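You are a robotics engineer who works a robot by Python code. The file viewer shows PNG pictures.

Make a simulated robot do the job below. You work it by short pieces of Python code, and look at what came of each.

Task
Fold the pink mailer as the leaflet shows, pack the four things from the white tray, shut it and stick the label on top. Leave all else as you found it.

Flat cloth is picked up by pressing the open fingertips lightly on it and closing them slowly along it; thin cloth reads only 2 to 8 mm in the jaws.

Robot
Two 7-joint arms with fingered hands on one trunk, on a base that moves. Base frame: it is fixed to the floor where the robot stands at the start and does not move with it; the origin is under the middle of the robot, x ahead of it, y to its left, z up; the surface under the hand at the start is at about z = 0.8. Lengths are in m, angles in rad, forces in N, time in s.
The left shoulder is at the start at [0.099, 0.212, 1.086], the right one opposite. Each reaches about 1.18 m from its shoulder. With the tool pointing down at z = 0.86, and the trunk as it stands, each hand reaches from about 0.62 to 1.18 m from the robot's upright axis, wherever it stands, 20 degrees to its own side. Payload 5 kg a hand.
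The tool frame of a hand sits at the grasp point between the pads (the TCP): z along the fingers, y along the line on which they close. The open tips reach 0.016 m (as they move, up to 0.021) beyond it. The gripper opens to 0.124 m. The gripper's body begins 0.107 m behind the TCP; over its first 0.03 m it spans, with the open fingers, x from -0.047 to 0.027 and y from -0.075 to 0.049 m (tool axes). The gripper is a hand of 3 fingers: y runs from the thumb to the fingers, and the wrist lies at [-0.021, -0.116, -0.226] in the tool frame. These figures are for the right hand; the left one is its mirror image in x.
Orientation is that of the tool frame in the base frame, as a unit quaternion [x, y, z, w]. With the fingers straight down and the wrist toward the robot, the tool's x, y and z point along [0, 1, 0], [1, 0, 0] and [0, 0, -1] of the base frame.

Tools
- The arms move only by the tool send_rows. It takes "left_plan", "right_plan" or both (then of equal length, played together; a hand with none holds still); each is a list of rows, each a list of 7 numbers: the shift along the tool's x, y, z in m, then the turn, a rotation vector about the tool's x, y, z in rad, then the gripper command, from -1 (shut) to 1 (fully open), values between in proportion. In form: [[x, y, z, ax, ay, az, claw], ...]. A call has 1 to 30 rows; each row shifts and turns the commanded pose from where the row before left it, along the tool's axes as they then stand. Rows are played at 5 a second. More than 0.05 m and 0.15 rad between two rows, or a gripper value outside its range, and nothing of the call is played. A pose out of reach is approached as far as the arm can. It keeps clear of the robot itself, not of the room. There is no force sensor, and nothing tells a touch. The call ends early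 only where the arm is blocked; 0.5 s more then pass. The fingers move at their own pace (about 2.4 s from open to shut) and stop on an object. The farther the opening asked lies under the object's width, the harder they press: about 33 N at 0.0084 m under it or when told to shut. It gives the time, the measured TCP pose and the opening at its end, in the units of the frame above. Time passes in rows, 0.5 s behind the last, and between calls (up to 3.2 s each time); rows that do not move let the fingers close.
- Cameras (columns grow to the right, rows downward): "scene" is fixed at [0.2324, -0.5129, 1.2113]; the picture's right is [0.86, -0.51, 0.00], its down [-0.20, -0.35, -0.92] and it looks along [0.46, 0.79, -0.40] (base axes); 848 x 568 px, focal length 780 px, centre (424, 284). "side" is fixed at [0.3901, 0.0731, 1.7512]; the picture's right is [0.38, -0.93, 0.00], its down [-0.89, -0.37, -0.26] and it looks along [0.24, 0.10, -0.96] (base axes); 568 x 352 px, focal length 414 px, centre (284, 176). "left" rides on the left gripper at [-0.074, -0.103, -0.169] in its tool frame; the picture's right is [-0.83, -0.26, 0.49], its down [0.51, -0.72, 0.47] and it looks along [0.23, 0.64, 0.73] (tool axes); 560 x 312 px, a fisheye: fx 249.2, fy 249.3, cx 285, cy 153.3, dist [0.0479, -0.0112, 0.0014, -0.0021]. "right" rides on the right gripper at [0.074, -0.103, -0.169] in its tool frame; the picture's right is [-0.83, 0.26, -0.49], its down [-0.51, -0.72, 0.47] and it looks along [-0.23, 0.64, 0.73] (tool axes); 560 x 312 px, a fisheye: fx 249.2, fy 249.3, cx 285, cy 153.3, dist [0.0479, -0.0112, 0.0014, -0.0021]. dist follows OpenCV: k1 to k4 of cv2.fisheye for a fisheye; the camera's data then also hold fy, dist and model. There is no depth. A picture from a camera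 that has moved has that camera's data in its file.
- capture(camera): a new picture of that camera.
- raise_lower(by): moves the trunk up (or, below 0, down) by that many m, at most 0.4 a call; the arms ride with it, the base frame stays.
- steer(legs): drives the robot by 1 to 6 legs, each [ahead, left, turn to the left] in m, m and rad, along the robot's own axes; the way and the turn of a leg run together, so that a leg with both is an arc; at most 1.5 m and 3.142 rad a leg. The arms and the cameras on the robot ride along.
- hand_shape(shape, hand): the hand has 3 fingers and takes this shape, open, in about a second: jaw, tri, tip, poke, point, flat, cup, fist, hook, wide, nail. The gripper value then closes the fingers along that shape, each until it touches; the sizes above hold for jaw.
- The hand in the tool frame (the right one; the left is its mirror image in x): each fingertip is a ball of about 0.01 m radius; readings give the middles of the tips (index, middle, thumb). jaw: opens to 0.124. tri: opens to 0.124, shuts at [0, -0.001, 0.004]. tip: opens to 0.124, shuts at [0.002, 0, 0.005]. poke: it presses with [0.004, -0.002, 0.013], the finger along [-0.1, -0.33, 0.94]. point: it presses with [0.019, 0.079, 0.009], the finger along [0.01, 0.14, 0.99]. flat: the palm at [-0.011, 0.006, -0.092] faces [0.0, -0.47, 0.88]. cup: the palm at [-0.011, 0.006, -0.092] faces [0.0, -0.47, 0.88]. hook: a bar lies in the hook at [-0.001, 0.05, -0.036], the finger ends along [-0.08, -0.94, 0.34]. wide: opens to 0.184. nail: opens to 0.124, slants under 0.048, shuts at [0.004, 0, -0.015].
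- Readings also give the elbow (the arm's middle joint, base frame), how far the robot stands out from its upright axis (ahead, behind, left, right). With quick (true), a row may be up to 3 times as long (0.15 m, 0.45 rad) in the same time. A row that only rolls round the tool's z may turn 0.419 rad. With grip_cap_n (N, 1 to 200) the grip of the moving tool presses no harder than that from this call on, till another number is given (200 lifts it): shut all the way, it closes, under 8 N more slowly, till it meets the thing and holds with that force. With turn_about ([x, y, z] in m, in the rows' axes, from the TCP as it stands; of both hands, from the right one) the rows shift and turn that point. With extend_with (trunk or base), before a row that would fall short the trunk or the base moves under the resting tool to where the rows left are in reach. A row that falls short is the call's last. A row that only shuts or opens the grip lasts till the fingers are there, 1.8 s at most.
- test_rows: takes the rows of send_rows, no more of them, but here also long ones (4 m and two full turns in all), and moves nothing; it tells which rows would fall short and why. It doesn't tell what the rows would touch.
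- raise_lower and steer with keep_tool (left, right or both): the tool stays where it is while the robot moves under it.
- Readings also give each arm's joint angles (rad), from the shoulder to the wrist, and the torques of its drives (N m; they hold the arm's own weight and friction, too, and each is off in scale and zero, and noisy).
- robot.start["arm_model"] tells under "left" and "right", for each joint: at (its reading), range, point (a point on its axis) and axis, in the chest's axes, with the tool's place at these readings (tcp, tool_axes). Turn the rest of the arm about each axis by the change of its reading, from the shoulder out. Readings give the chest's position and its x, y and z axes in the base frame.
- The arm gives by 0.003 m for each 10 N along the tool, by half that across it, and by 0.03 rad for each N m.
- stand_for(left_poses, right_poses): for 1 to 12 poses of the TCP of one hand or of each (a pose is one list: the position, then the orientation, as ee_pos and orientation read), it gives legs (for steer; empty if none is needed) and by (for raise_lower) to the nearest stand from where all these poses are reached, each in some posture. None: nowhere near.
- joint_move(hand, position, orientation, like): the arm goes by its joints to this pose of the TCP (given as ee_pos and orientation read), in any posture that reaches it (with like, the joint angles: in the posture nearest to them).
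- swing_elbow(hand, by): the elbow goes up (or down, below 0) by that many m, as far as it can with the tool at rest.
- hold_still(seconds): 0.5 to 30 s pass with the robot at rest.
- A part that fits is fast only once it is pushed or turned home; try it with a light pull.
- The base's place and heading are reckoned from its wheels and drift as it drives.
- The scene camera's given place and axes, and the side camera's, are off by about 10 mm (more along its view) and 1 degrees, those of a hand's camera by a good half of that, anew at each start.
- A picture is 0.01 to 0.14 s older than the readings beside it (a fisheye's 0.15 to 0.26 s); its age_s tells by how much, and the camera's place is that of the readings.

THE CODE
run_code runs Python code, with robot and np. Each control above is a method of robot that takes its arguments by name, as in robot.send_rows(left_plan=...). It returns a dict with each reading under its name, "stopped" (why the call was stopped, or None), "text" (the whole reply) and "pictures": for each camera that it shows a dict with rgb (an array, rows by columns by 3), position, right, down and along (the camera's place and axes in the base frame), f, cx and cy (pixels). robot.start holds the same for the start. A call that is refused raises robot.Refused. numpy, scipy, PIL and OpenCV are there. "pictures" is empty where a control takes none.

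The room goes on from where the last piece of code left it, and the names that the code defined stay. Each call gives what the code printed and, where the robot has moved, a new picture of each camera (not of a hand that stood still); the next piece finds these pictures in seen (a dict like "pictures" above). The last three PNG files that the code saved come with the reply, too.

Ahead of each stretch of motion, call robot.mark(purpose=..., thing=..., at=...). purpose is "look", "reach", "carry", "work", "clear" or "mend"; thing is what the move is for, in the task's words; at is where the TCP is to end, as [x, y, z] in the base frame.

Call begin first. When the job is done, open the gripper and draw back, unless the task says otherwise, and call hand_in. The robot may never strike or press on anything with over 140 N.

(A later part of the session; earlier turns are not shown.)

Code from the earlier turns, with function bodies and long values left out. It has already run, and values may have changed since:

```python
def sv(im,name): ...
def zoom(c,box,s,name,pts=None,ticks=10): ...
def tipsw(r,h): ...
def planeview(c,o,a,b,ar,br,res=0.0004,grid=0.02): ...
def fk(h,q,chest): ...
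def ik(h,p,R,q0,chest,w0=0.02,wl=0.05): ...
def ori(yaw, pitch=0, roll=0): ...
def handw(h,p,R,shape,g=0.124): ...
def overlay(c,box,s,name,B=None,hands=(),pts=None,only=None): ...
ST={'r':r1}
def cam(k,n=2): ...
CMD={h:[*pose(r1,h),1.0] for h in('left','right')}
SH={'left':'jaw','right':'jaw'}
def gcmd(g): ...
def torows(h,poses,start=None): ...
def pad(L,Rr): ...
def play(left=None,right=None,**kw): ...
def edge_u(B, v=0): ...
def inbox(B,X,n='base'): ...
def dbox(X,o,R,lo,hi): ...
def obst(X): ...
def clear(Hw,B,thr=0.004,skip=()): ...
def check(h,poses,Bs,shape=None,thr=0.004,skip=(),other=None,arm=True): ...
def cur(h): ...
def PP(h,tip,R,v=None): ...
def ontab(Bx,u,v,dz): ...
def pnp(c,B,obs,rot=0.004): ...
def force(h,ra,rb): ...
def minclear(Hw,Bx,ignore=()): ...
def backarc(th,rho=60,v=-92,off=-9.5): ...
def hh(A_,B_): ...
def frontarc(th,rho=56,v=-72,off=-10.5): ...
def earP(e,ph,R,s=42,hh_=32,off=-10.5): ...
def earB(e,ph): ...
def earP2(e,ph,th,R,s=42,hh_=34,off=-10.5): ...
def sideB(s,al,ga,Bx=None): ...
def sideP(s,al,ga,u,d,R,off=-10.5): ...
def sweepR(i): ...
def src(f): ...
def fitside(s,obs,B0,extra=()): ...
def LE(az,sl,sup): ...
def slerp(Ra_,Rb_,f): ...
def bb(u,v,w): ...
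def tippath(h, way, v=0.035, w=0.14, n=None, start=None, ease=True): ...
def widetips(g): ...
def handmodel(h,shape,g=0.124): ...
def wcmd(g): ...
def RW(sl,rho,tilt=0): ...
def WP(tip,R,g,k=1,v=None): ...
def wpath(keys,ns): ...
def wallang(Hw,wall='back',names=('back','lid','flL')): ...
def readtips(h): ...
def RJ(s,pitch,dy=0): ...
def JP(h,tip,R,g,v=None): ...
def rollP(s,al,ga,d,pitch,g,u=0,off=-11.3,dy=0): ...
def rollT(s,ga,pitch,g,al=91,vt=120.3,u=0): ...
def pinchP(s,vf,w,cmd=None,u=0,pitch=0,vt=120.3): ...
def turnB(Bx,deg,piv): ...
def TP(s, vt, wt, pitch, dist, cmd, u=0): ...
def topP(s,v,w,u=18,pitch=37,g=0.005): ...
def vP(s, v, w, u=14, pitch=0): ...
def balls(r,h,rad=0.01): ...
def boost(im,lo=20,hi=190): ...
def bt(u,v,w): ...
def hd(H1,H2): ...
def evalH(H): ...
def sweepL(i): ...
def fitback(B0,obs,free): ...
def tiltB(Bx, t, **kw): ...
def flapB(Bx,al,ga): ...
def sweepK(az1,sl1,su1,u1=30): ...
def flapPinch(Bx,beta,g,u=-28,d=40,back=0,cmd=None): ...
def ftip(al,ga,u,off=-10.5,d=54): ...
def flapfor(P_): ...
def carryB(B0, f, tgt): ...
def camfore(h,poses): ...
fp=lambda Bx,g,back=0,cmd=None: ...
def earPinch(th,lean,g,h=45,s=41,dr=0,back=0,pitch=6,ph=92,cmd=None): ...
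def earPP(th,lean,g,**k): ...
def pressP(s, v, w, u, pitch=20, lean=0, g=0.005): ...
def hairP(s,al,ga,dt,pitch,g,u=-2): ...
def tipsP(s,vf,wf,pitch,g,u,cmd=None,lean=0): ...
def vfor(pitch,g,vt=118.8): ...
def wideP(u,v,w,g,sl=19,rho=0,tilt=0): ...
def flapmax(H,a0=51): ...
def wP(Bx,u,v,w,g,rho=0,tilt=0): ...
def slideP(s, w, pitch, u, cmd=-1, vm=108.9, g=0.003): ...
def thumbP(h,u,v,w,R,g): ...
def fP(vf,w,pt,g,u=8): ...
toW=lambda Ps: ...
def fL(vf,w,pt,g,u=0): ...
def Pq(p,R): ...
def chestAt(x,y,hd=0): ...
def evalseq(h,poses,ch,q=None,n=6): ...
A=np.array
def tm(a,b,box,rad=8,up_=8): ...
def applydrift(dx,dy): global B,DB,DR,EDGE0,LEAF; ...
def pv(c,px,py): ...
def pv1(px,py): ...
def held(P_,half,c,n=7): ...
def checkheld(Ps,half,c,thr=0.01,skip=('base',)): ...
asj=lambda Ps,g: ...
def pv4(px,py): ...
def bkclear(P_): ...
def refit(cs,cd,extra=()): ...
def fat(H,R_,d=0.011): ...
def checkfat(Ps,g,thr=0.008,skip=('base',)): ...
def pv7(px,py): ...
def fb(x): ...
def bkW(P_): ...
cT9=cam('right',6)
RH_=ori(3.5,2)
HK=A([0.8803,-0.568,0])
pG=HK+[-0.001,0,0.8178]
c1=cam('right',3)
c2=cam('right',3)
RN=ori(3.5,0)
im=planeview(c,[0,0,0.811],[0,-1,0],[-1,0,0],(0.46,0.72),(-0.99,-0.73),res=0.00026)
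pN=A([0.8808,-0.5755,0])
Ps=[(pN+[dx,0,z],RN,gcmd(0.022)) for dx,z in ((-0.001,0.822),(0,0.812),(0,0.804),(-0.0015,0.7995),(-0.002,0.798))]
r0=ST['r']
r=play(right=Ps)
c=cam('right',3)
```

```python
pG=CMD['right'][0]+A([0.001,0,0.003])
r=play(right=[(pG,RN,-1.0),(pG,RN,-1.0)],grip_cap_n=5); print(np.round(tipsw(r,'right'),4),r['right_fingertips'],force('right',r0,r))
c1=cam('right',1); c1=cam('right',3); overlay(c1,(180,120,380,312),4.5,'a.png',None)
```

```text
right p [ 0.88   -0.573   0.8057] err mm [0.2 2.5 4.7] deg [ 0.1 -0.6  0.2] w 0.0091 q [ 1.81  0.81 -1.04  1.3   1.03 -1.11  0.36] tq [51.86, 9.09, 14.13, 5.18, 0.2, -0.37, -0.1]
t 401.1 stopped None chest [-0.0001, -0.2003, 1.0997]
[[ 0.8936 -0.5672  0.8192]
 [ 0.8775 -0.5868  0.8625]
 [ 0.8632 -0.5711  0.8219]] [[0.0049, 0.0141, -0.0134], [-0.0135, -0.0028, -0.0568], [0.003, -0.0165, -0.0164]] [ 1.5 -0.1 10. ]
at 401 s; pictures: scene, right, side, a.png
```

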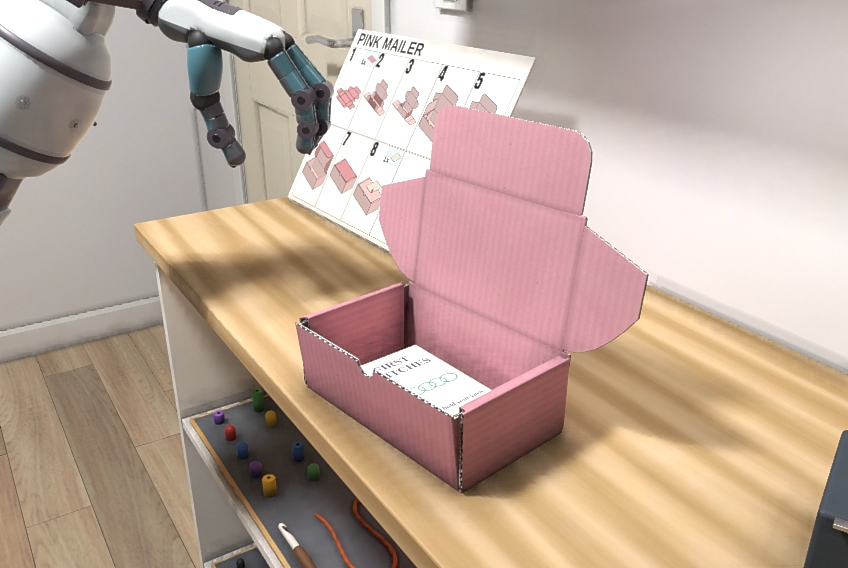

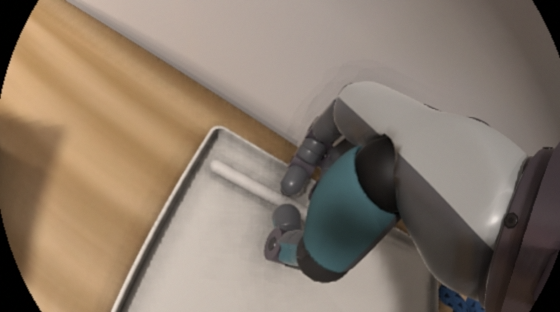

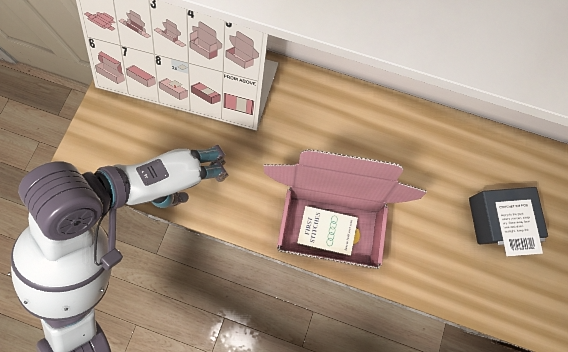

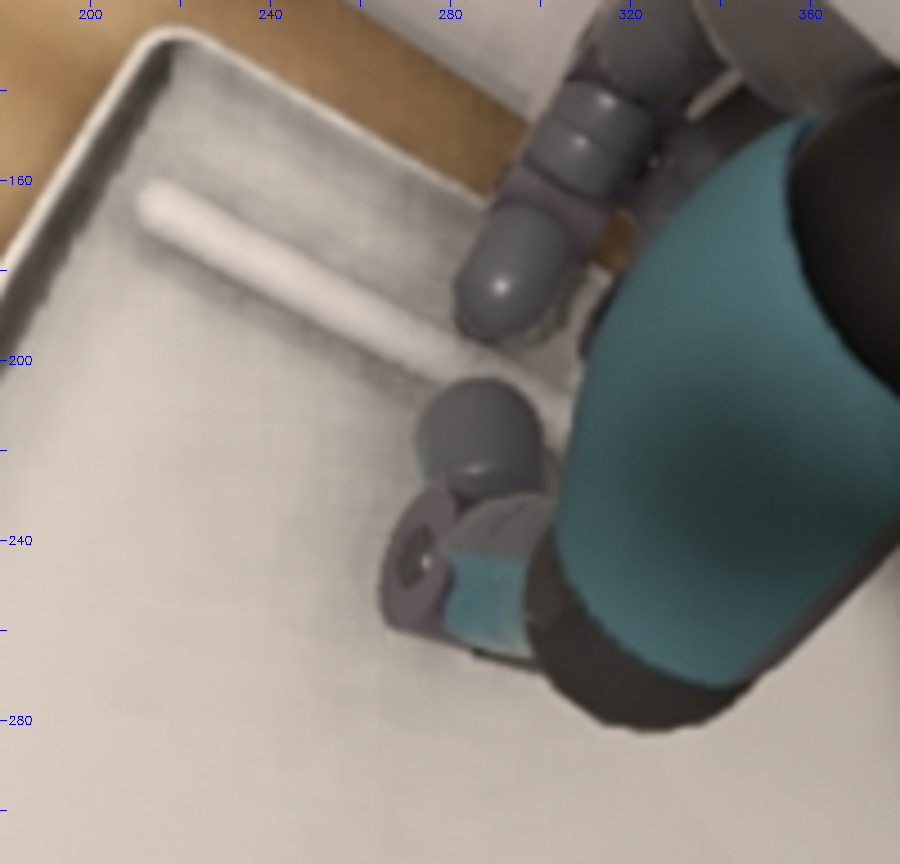

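```python
c1=cam('right',3)
robot.mark(purpose='carry',thing='crochet hook',at=list(map(float,bb(0,8,22))))
r=play(right=[(pG+A([0,0,z]),RN,-1.0) for z in (0.001,0.002,0.003,0.004,0.007,0.013,0.021,0.029,0.037)]); print(np.round(tipsw(r,'right'),4),r['right_fingertips'])
c2=cam('right',1); c2=cam('right',3)
sv(np.hstack([zoom(c1,(195,140,335,270),4.5,None),zoom(c2,(195,140,335,270),4.5,None)]),'a.png')
```

```text
right p [ 0.8801 -0.5746  0.8386] err mm [0.3 0.9 0.6] deg [-0.1 -0.1  0.3] w 0.0002 q [ 1.86  0.81 -1.04  1.3   1.05 -1.16  0.35] tq [62.42, 8.21, 19.35, 5.37, -0.06, 1.0, -0.07]
t 403.6 stopped None chest [0.0001, -0.1998, 1.0997]
[[ 0.8857 -0.5676  0.8523]
 [ 0.8767 -0.5875  0.9005]
 [ 0.87   -0.5724  0.856 ]] [[0.0066, 0.0061, -0.0137], [-0.0127, -0.0042, -0.0619], [0.0028, -0.0099, -0.0174]]
at 404 s; pictures: scene, right, side, a.png
```

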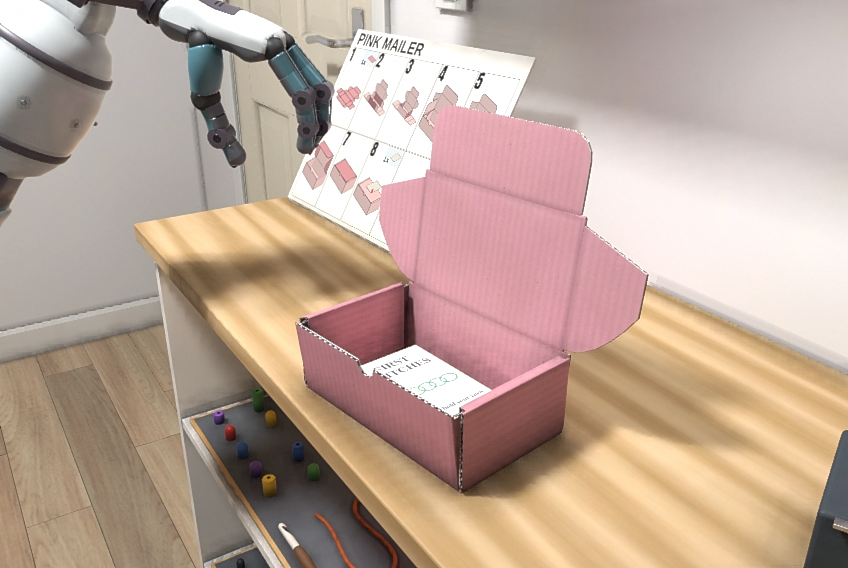

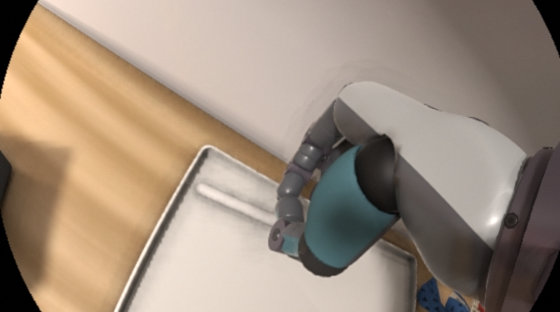

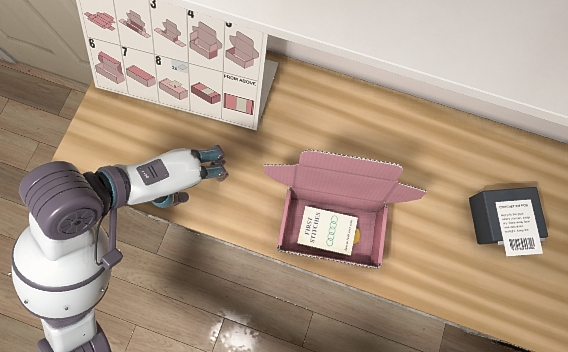

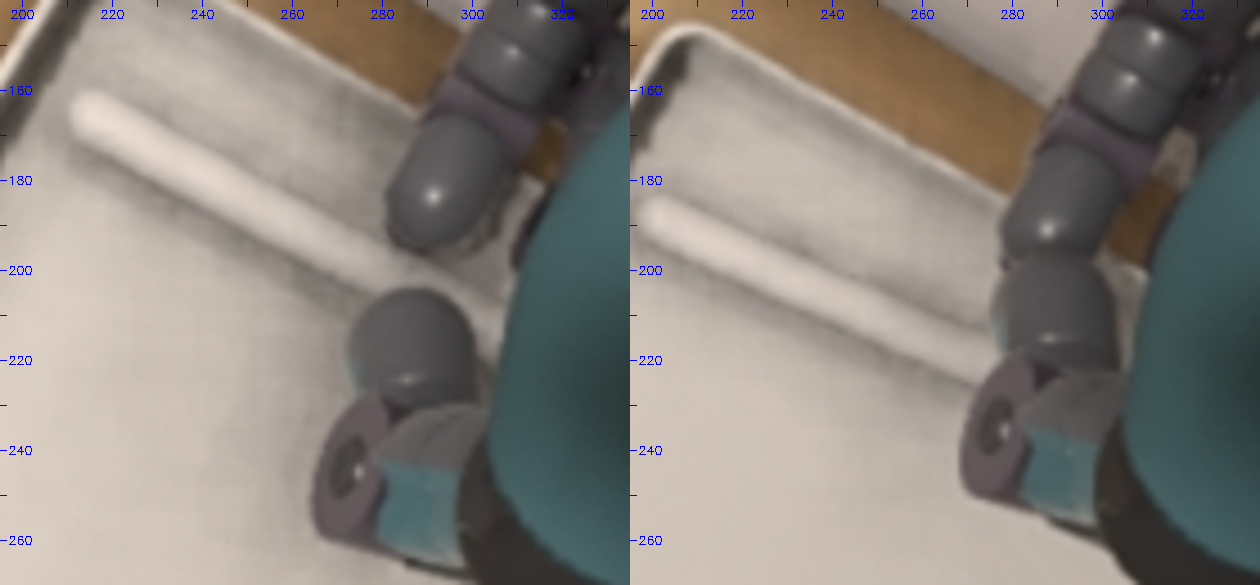

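```python
c2=cam('right',10)
zoom(boost(c2['rgb']),(262,150,332,262),10,'a.png')
zoom(boost(c['rgb']),(255,145,335,280),8,'b.png')
cs=cam('scene',8); zoom(cs,(195,70,345,175),8,'c.png')
```

```text
at 404 s; pictures: a.png, b.png, c.png
```

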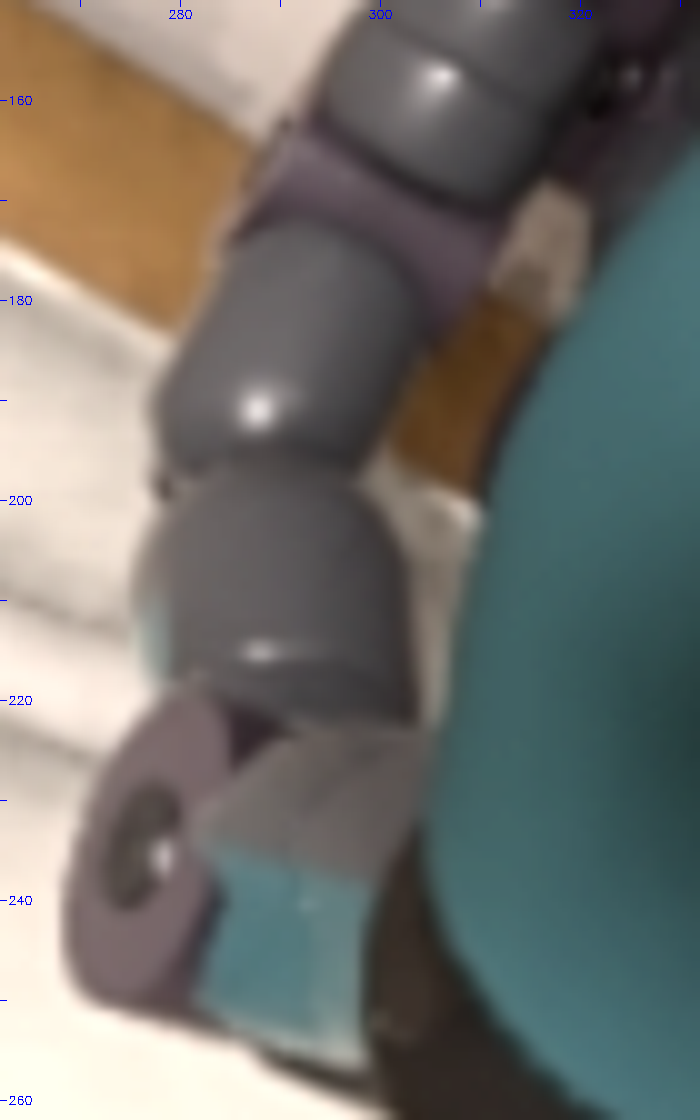

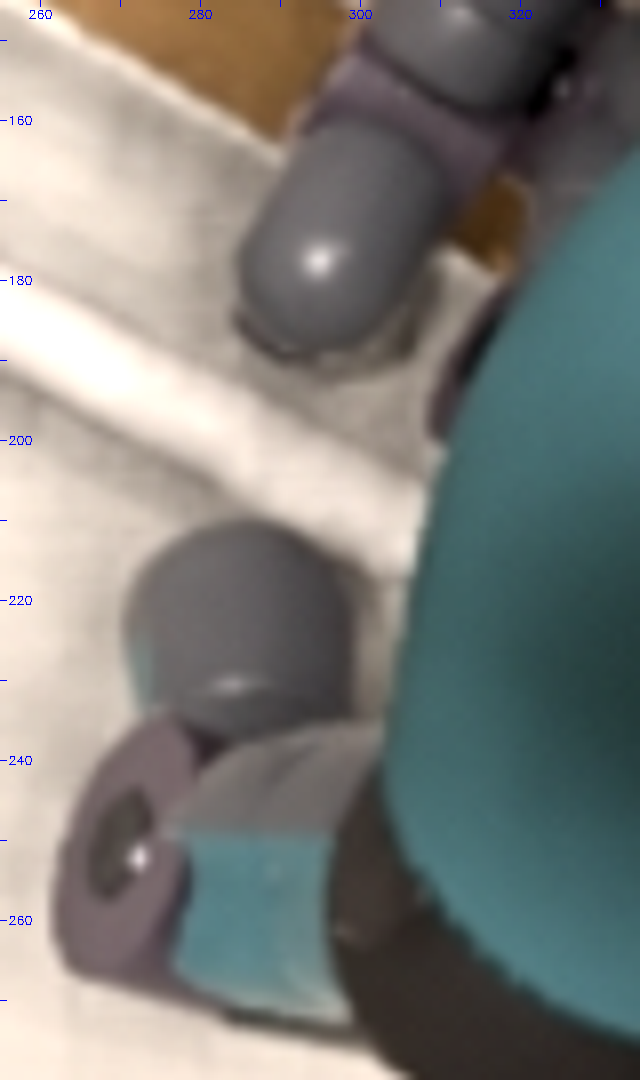

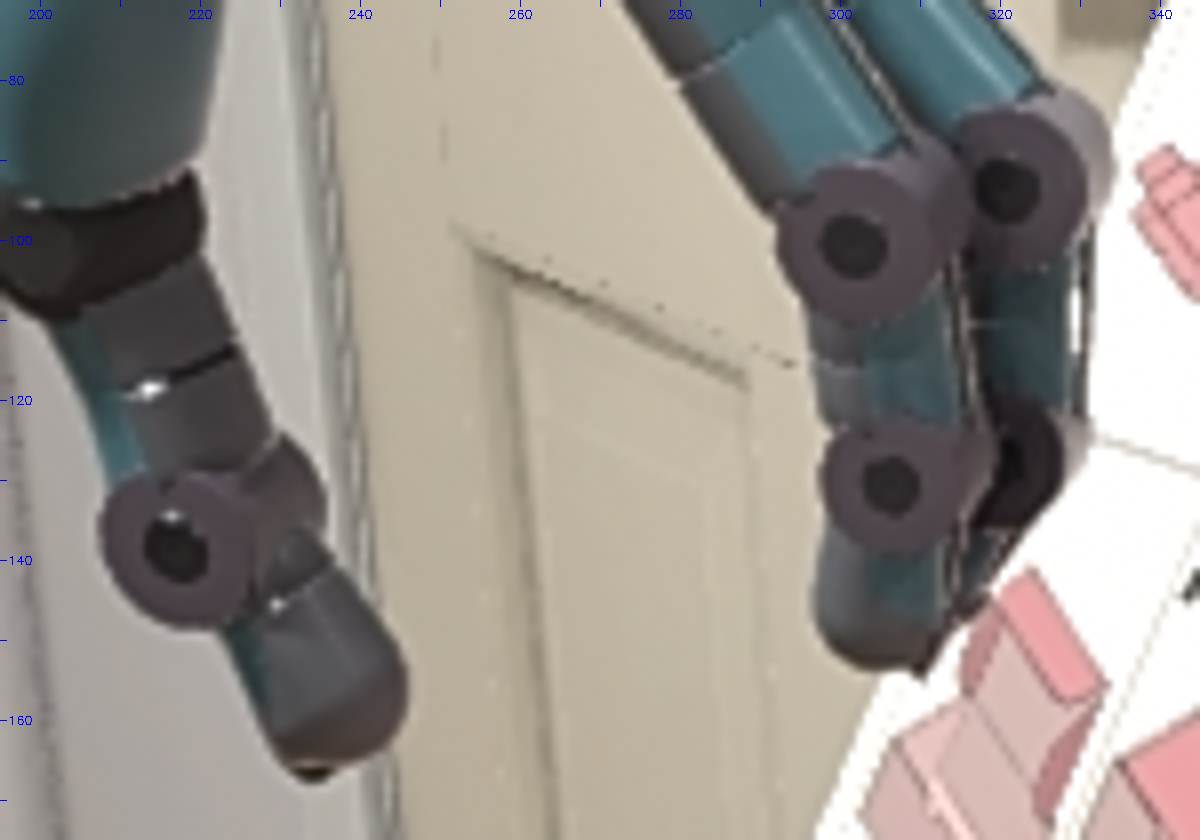

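```python
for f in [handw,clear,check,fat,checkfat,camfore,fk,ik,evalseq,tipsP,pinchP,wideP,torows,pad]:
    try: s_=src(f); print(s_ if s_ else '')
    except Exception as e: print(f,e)
cs={k:robot.capture(camera=k)['pictures'][k] for k in ['scene','side','right']}
for k in cs: sv(cs[k]['rgb'],k+'_now.png')
print(ST['r']['text'])
```

```text
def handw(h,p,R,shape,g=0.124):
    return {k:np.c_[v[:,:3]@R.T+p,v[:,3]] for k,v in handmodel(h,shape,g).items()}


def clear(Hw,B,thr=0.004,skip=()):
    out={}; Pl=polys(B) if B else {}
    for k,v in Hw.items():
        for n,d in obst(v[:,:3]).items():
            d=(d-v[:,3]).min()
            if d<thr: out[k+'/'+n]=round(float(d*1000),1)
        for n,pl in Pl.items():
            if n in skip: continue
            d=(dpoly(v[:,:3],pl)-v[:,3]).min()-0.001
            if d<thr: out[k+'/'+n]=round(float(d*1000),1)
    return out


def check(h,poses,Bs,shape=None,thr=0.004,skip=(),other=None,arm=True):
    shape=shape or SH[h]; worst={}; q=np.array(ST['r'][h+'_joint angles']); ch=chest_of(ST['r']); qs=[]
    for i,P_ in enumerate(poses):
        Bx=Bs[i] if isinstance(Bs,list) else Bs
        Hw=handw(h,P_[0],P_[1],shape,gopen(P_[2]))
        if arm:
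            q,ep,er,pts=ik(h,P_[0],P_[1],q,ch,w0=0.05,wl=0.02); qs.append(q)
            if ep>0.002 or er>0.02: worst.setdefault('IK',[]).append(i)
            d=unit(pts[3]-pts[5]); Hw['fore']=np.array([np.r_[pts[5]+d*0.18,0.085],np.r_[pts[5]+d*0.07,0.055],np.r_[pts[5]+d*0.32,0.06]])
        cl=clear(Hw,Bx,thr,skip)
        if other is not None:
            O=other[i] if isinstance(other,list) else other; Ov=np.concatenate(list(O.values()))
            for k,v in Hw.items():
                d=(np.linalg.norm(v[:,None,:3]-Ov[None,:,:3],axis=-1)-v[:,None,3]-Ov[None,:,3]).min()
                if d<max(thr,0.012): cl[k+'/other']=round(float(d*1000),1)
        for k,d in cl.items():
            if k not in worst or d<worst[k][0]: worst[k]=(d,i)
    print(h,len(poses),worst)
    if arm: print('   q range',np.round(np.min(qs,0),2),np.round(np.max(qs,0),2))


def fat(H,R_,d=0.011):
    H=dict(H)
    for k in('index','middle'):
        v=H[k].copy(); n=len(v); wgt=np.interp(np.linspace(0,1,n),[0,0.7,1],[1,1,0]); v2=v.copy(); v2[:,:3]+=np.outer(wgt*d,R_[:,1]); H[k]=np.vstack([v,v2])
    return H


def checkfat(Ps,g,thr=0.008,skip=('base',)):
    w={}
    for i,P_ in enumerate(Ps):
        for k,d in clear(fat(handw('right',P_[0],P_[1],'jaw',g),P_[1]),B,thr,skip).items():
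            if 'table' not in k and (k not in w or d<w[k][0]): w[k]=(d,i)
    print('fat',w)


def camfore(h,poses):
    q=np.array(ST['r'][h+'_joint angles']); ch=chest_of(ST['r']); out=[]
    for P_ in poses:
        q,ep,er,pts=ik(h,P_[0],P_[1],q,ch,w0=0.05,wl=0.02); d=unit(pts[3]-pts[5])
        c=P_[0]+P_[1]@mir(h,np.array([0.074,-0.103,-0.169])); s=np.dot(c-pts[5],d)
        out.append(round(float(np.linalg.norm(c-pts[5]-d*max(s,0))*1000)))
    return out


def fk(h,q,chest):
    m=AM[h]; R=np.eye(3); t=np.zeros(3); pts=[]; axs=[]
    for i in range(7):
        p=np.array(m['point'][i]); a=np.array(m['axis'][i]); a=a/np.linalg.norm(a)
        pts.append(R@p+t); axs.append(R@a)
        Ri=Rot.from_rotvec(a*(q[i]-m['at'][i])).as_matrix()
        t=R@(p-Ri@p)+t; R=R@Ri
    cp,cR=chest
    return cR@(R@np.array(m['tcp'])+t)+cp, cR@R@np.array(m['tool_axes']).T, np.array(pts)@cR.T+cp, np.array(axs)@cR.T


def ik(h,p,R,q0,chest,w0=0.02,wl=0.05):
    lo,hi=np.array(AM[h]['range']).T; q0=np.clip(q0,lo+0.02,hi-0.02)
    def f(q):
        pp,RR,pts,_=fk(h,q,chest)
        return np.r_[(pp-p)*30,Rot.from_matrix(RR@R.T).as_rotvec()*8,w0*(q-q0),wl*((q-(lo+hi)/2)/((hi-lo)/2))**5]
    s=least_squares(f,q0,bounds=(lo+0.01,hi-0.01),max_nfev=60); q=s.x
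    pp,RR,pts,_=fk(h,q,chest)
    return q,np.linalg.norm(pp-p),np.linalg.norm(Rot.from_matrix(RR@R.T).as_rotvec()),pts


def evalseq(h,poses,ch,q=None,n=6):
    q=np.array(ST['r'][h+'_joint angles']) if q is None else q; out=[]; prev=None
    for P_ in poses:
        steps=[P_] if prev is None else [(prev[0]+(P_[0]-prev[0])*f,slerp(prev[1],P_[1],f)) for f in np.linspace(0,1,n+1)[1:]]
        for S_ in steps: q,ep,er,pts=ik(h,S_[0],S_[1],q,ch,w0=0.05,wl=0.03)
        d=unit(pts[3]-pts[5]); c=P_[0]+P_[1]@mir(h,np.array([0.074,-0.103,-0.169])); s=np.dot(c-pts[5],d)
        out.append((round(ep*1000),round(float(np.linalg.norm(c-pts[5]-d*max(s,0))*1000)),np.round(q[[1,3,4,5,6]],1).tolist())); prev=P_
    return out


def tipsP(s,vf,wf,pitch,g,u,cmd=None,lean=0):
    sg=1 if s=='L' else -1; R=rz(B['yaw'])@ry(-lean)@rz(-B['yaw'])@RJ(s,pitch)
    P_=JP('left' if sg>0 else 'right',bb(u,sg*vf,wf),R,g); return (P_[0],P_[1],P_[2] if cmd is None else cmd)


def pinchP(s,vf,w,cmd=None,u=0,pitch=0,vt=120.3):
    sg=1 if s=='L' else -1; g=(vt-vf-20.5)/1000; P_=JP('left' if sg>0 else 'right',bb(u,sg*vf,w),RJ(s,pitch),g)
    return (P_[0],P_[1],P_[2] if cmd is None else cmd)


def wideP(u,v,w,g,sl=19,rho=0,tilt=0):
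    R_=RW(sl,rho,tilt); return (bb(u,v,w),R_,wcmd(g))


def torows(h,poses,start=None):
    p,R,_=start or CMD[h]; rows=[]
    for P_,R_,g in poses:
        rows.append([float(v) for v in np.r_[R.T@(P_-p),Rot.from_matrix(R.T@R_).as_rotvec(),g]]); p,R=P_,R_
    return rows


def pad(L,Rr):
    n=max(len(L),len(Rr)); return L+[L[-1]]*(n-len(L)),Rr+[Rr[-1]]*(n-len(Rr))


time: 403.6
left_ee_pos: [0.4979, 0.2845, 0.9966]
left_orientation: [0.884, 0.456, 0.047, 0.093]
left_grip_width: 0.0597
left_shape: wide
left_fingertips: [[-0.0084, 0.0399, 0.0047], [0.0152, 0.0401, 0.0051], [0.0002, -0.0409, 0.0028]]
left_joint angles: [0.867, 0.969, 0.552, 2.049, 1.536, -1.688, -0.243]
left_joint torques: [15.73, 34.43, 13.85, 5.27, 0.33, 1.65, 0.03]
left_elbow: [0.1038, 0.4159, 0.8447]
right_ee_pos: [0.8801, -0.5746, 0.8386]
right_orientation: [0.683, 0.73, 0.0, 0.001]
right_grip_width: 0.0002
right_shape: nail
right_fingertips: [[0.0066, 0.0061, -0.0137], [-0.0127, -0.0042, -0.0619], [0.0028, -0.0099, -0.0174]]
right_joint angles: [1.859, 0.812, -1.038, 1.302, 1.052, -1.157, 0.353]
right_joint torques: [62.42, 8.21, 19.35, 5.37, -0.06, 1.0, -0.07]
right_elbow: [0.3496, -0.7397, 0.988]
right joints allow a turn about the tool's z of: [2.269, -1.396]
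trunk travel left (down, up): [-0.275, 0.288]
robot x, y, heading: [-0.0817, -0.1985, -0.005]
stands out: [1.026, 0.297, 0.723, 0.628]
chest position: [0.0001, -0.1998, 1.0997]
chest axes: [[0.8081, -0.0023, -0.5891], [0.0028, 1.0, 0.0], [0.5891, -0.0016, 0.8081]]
at 404 s; pictures: scene_now.png, side_now.png, right_now.png
```

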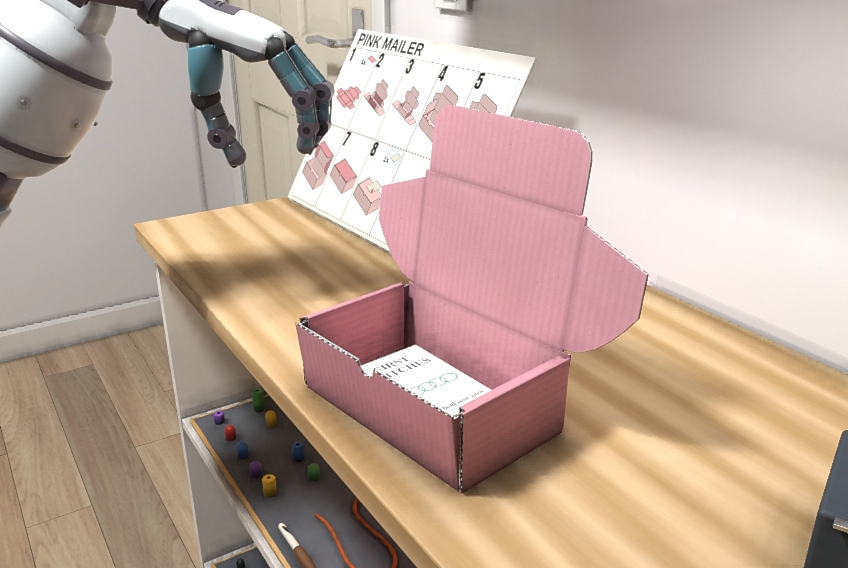

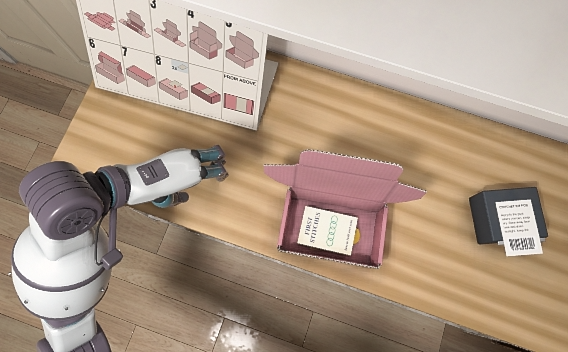

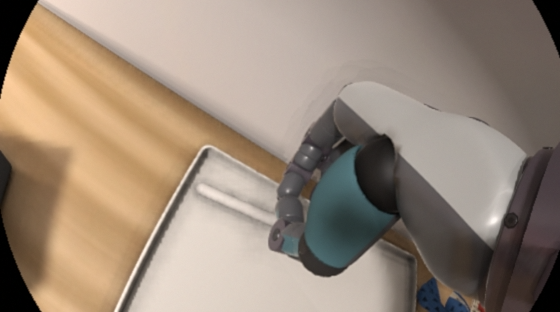

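```python
c=cs['right']
zoom(c,(160,120,440,312),4,'z1.png')
im=planeview(c,[0,0,0.8105],[0,-1,0],[-1,0,0],(0.46,0.72),(-0.96,-0.78),res=0.00025)
sv(im,'z2.png')
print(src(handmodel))
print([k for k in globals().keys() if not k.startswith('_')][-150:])
```

```text
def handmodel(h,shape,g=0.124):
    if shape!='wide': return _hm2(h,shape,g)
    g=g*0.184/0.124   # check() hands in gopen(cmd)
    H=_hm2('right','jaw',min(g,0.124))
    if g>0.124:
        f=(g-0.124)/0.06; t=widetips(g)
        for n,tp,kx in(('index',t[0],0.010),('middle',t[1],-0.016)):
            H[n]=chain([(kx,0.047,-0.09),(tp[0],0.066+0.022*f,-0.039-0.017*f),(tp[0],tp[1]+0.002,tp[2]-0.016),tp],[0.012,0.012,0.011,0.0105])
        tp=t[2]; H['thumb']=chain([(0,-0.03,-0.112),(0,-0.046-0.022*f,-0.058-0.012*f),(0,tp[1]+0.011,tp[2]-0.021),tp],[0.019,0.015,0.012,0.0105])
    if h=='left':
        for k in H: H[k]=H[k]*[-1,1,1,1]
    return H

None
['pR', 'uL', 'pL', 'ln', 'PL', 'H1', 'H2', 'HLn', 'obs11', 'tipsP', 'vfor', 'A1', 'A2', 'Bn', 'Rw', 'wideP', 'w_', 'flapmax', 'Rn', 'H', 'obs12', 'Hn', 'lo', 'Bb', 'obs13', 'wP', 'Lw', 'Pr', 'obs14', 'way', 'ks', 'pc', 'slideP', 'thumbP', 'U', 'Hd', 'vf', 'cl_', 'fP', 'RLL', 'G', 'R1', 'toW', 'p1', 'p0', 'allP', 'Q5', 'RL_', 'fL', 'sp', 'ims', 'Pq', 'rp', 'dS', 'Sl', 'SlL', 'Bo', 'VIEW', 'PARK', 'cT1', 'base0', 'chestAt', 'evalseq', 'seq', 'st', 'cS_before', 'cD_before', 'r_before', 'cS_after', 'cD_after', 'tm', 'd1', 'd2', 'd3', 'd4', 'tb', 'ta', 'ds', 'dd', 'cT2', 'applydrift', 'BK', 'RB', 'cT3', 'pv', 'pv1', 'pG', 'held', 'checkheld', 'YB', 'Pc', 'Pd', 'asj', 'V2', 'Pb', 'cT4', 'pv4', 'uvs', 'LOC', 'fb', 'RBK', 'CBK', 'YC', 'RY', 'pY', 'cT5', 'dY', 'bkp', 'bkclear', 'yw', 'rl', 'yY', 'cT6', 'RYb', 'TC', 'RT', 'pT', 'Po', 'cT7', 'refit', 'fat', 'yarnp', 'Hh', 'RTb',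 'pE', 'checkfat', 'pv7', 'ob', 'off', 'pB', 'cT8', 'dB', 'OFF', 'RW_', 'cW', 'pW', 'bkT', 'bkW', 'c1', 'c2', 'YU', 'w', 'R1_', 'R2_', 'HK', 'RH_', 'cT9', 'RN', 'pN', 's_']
at 404 s; pictures: z1.png, z2.png
```

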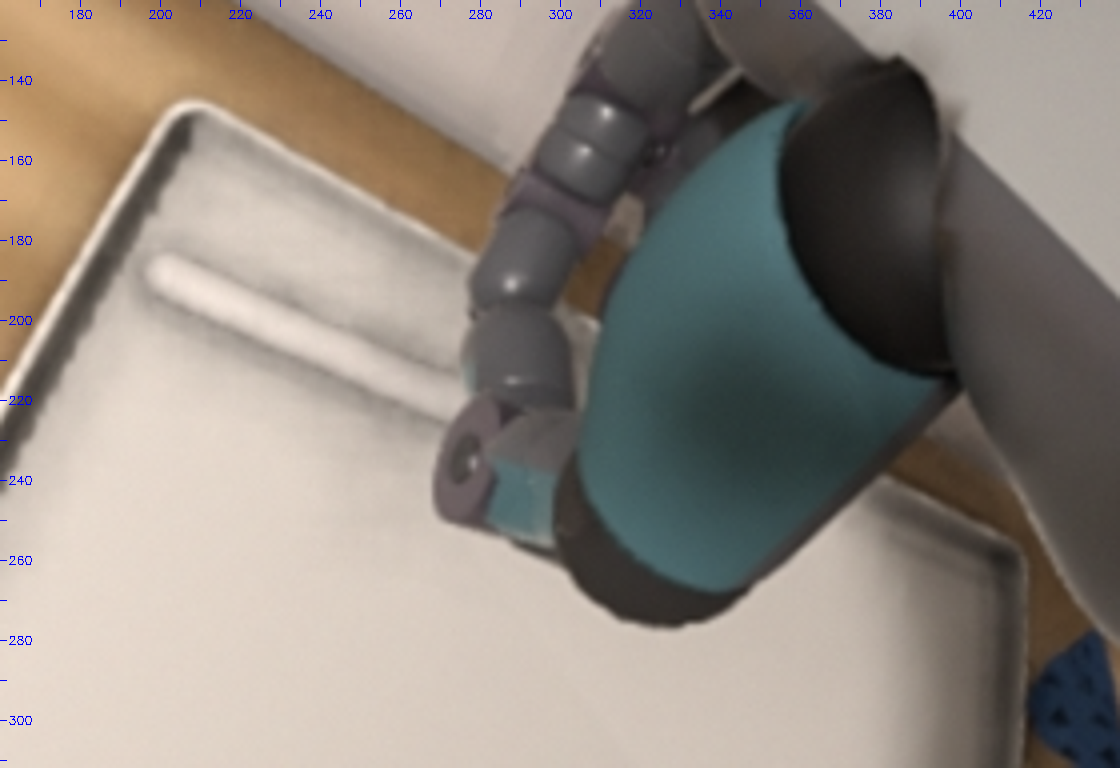

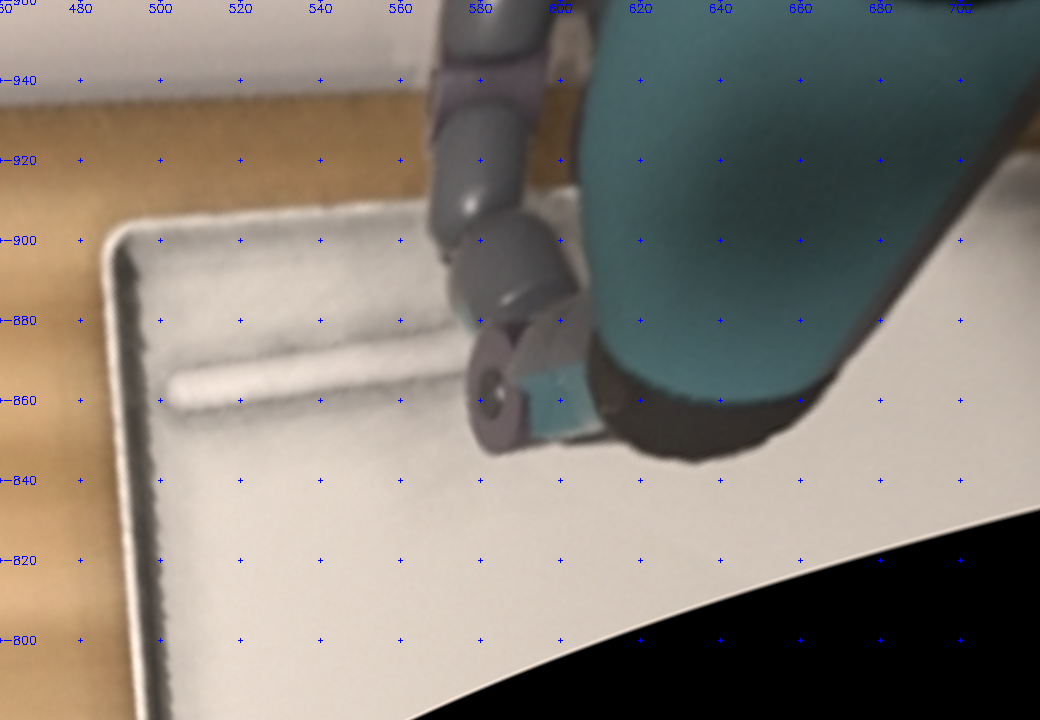

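```python
import inspect
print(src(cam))
c=cam('right',6); cT10=c
im=planeview(c,[0,0,0.8105],[0,-1,0],[-1,0,0],(0.46,0.72),(-0.96,-0.78),res=0.00025)
im2=planeview(cT9,[0,0,0.8105],[0,-1,0],[-1,0,0],(0.46,0.72),(-0.96,-0.78),res=0.00025)
sv(im,'z1.png'); sv(im2,'z2.png')
print(c['position'],cT9['position'],HK,pN)
tp=tipsw(ST['r'],'right')
overlay(c,(220,140,400,312),6,'z3.png',pts=tp)
```

```text
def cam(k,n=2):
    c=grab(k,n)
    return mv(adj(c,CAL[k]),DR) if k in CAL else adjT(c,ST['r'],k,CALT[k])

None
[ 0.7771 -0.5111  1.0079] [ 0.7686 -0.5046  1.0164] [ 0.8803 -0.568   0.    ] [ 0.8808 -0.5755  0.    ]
at 404 s; pictures: z1.png, z2.png, z3.png
```

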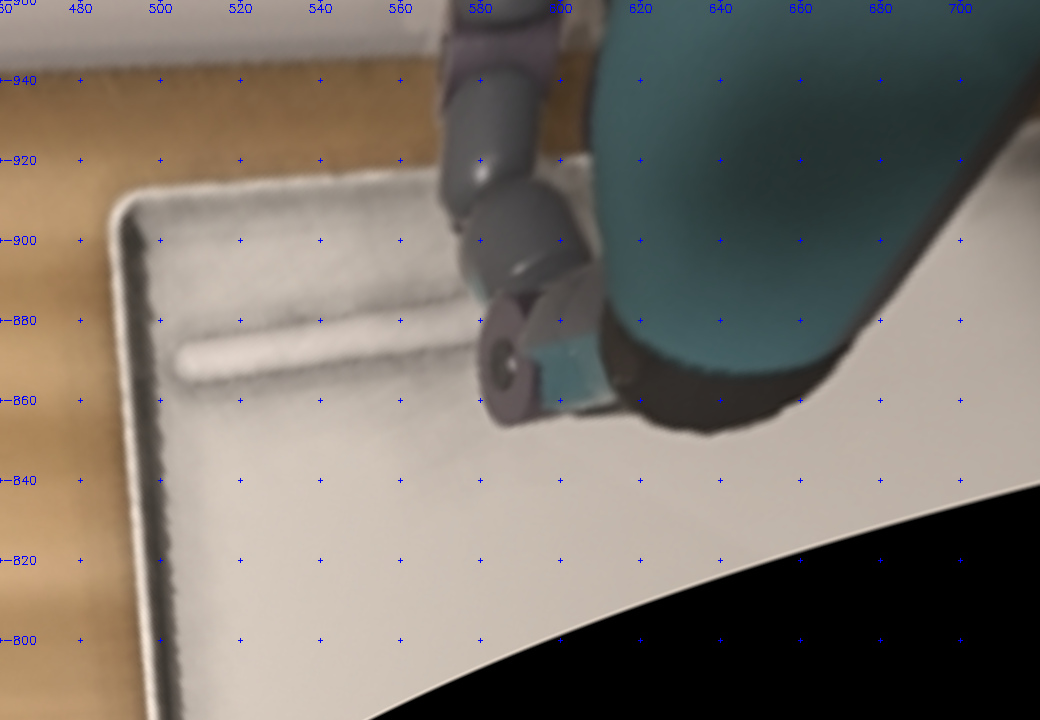

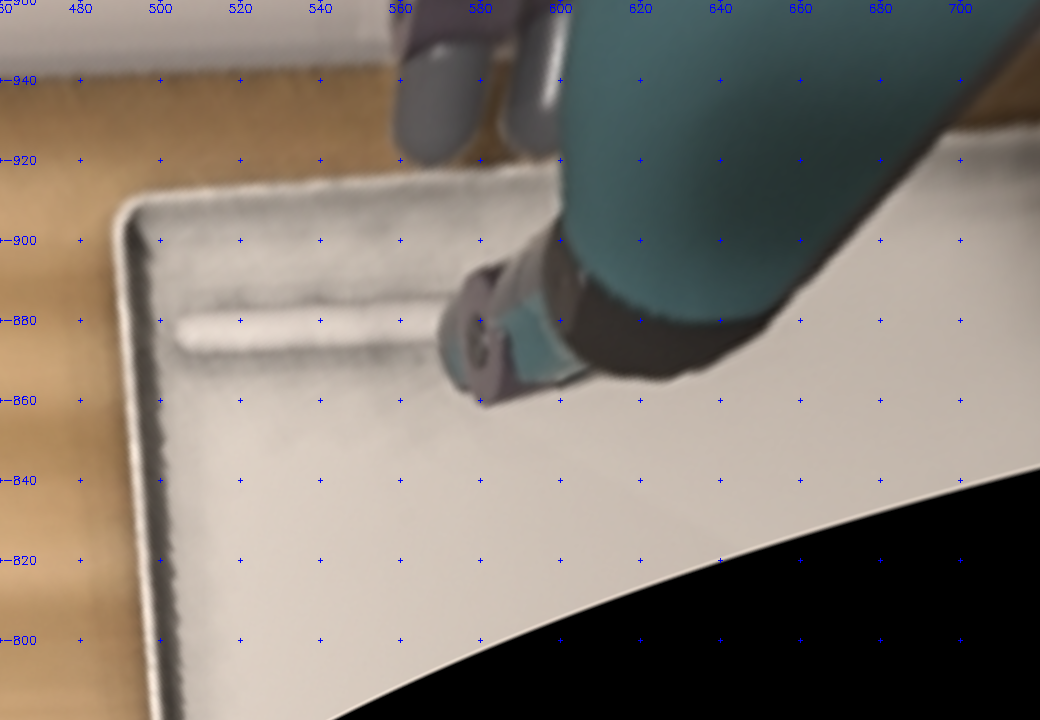

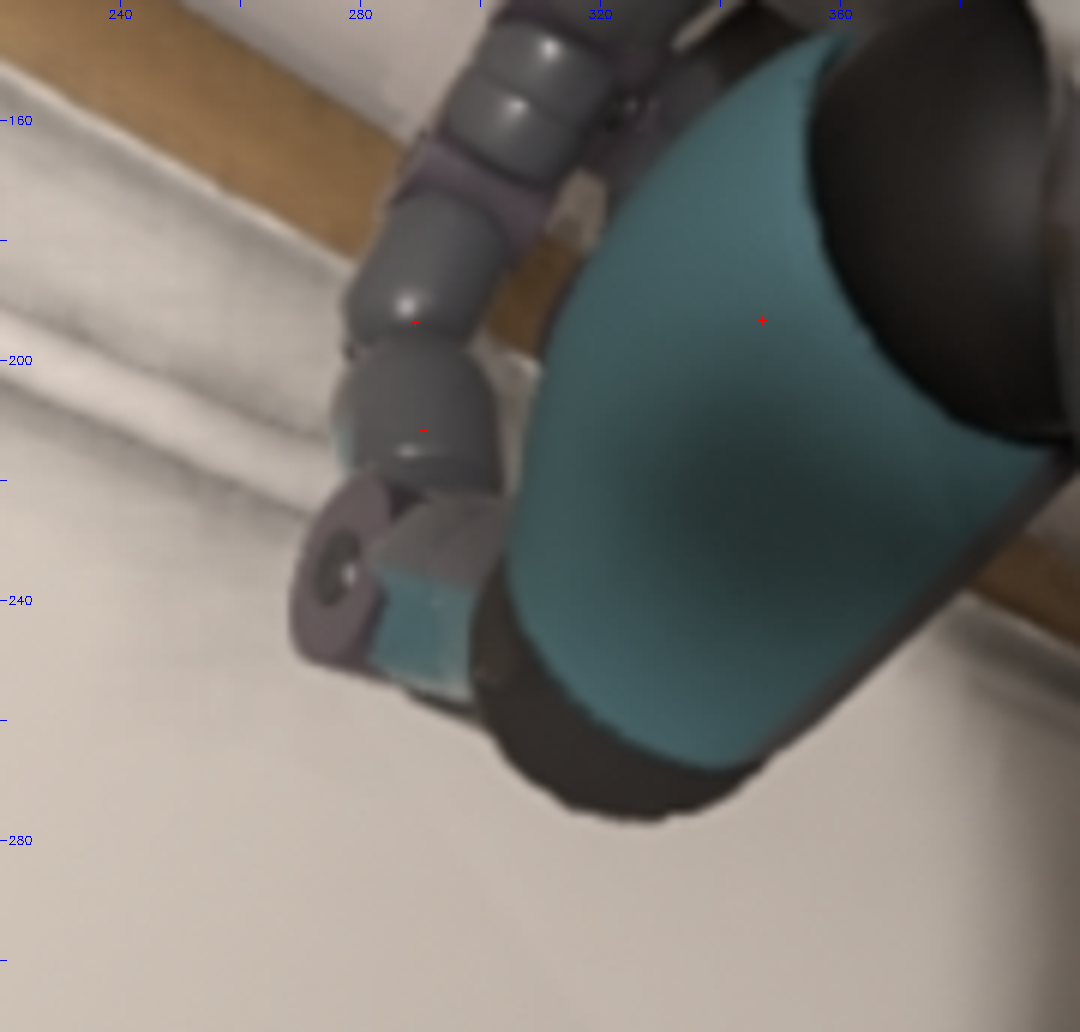

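```python
RN=ori(7,0); ex=RN[:,1]; ax_=RN[:,0]
hk=A([0.8775,-0.570,0])
def NP(d,z,g): 
    p=hk+ex*d-ax_*0.004; p[2]=z; return (p,RN,gcmd(g))
ra=ST['r']
Ps=[NP(0.001,0.835,0.022),NP(-0.001,0.828,0.022),NP(-0.003,0.820,0.022),NP(-0.004,0.813,0.022),NP(-0.006,0.807,0.022),NP(-0.009,0.803,0.022),NP(-0.013,0.8005,0.022),NP(-0.015,0.7995,0.022)]
robot.mark(purpose='mend',thing='crochet hook',at=[float(v) for v in Ps[-1][0]])
r=play(right=Ps,grip_cap_n=5); rb=r
print(force('right',ra,r),tipsw(r,'right'),r['right_fingertips'])
c=cam('right',4); overlay(c,(180,130,400,312),5,'z1.png',pts=tipsw(r,'right'))
sv(planeview(c,[0,0,0.8105],[0,-1,0],[-1,0,0],(0.46,0.72),(-0.96,-0.78),res=0.00025),'z2.png')
```

```text
right p [ 0.8615 -0.5757  0.7992] err mm [-1.6  0.1 -0.3] deg [ 0.   0.  -0.1] w 0.0217 q [ 1.79  0.84 -1.03  1.35  1.07 -1.1   0.31] tq [61.15, 10.42, 19.39, 6.51, -0.06, 1.09, 0.1]
t 405.5 stopped None chest [0.0001, -0.1999, 1.0997]
[ 0.1  0.  -0.3] [[ 0.8827 -0.5679  0.8136]
 [ 0.8592 -0.5897  0.8563]
 [ 0.8394 -0.5754  0.8164]] [[0.0052, 0.022, -0.0144], [-0.0136, -0.004, -0.0571], [0.0029, -0.0219, -0.0172]]
at 406 s; pictures: scene, right, side, z1.png, z2.png
```

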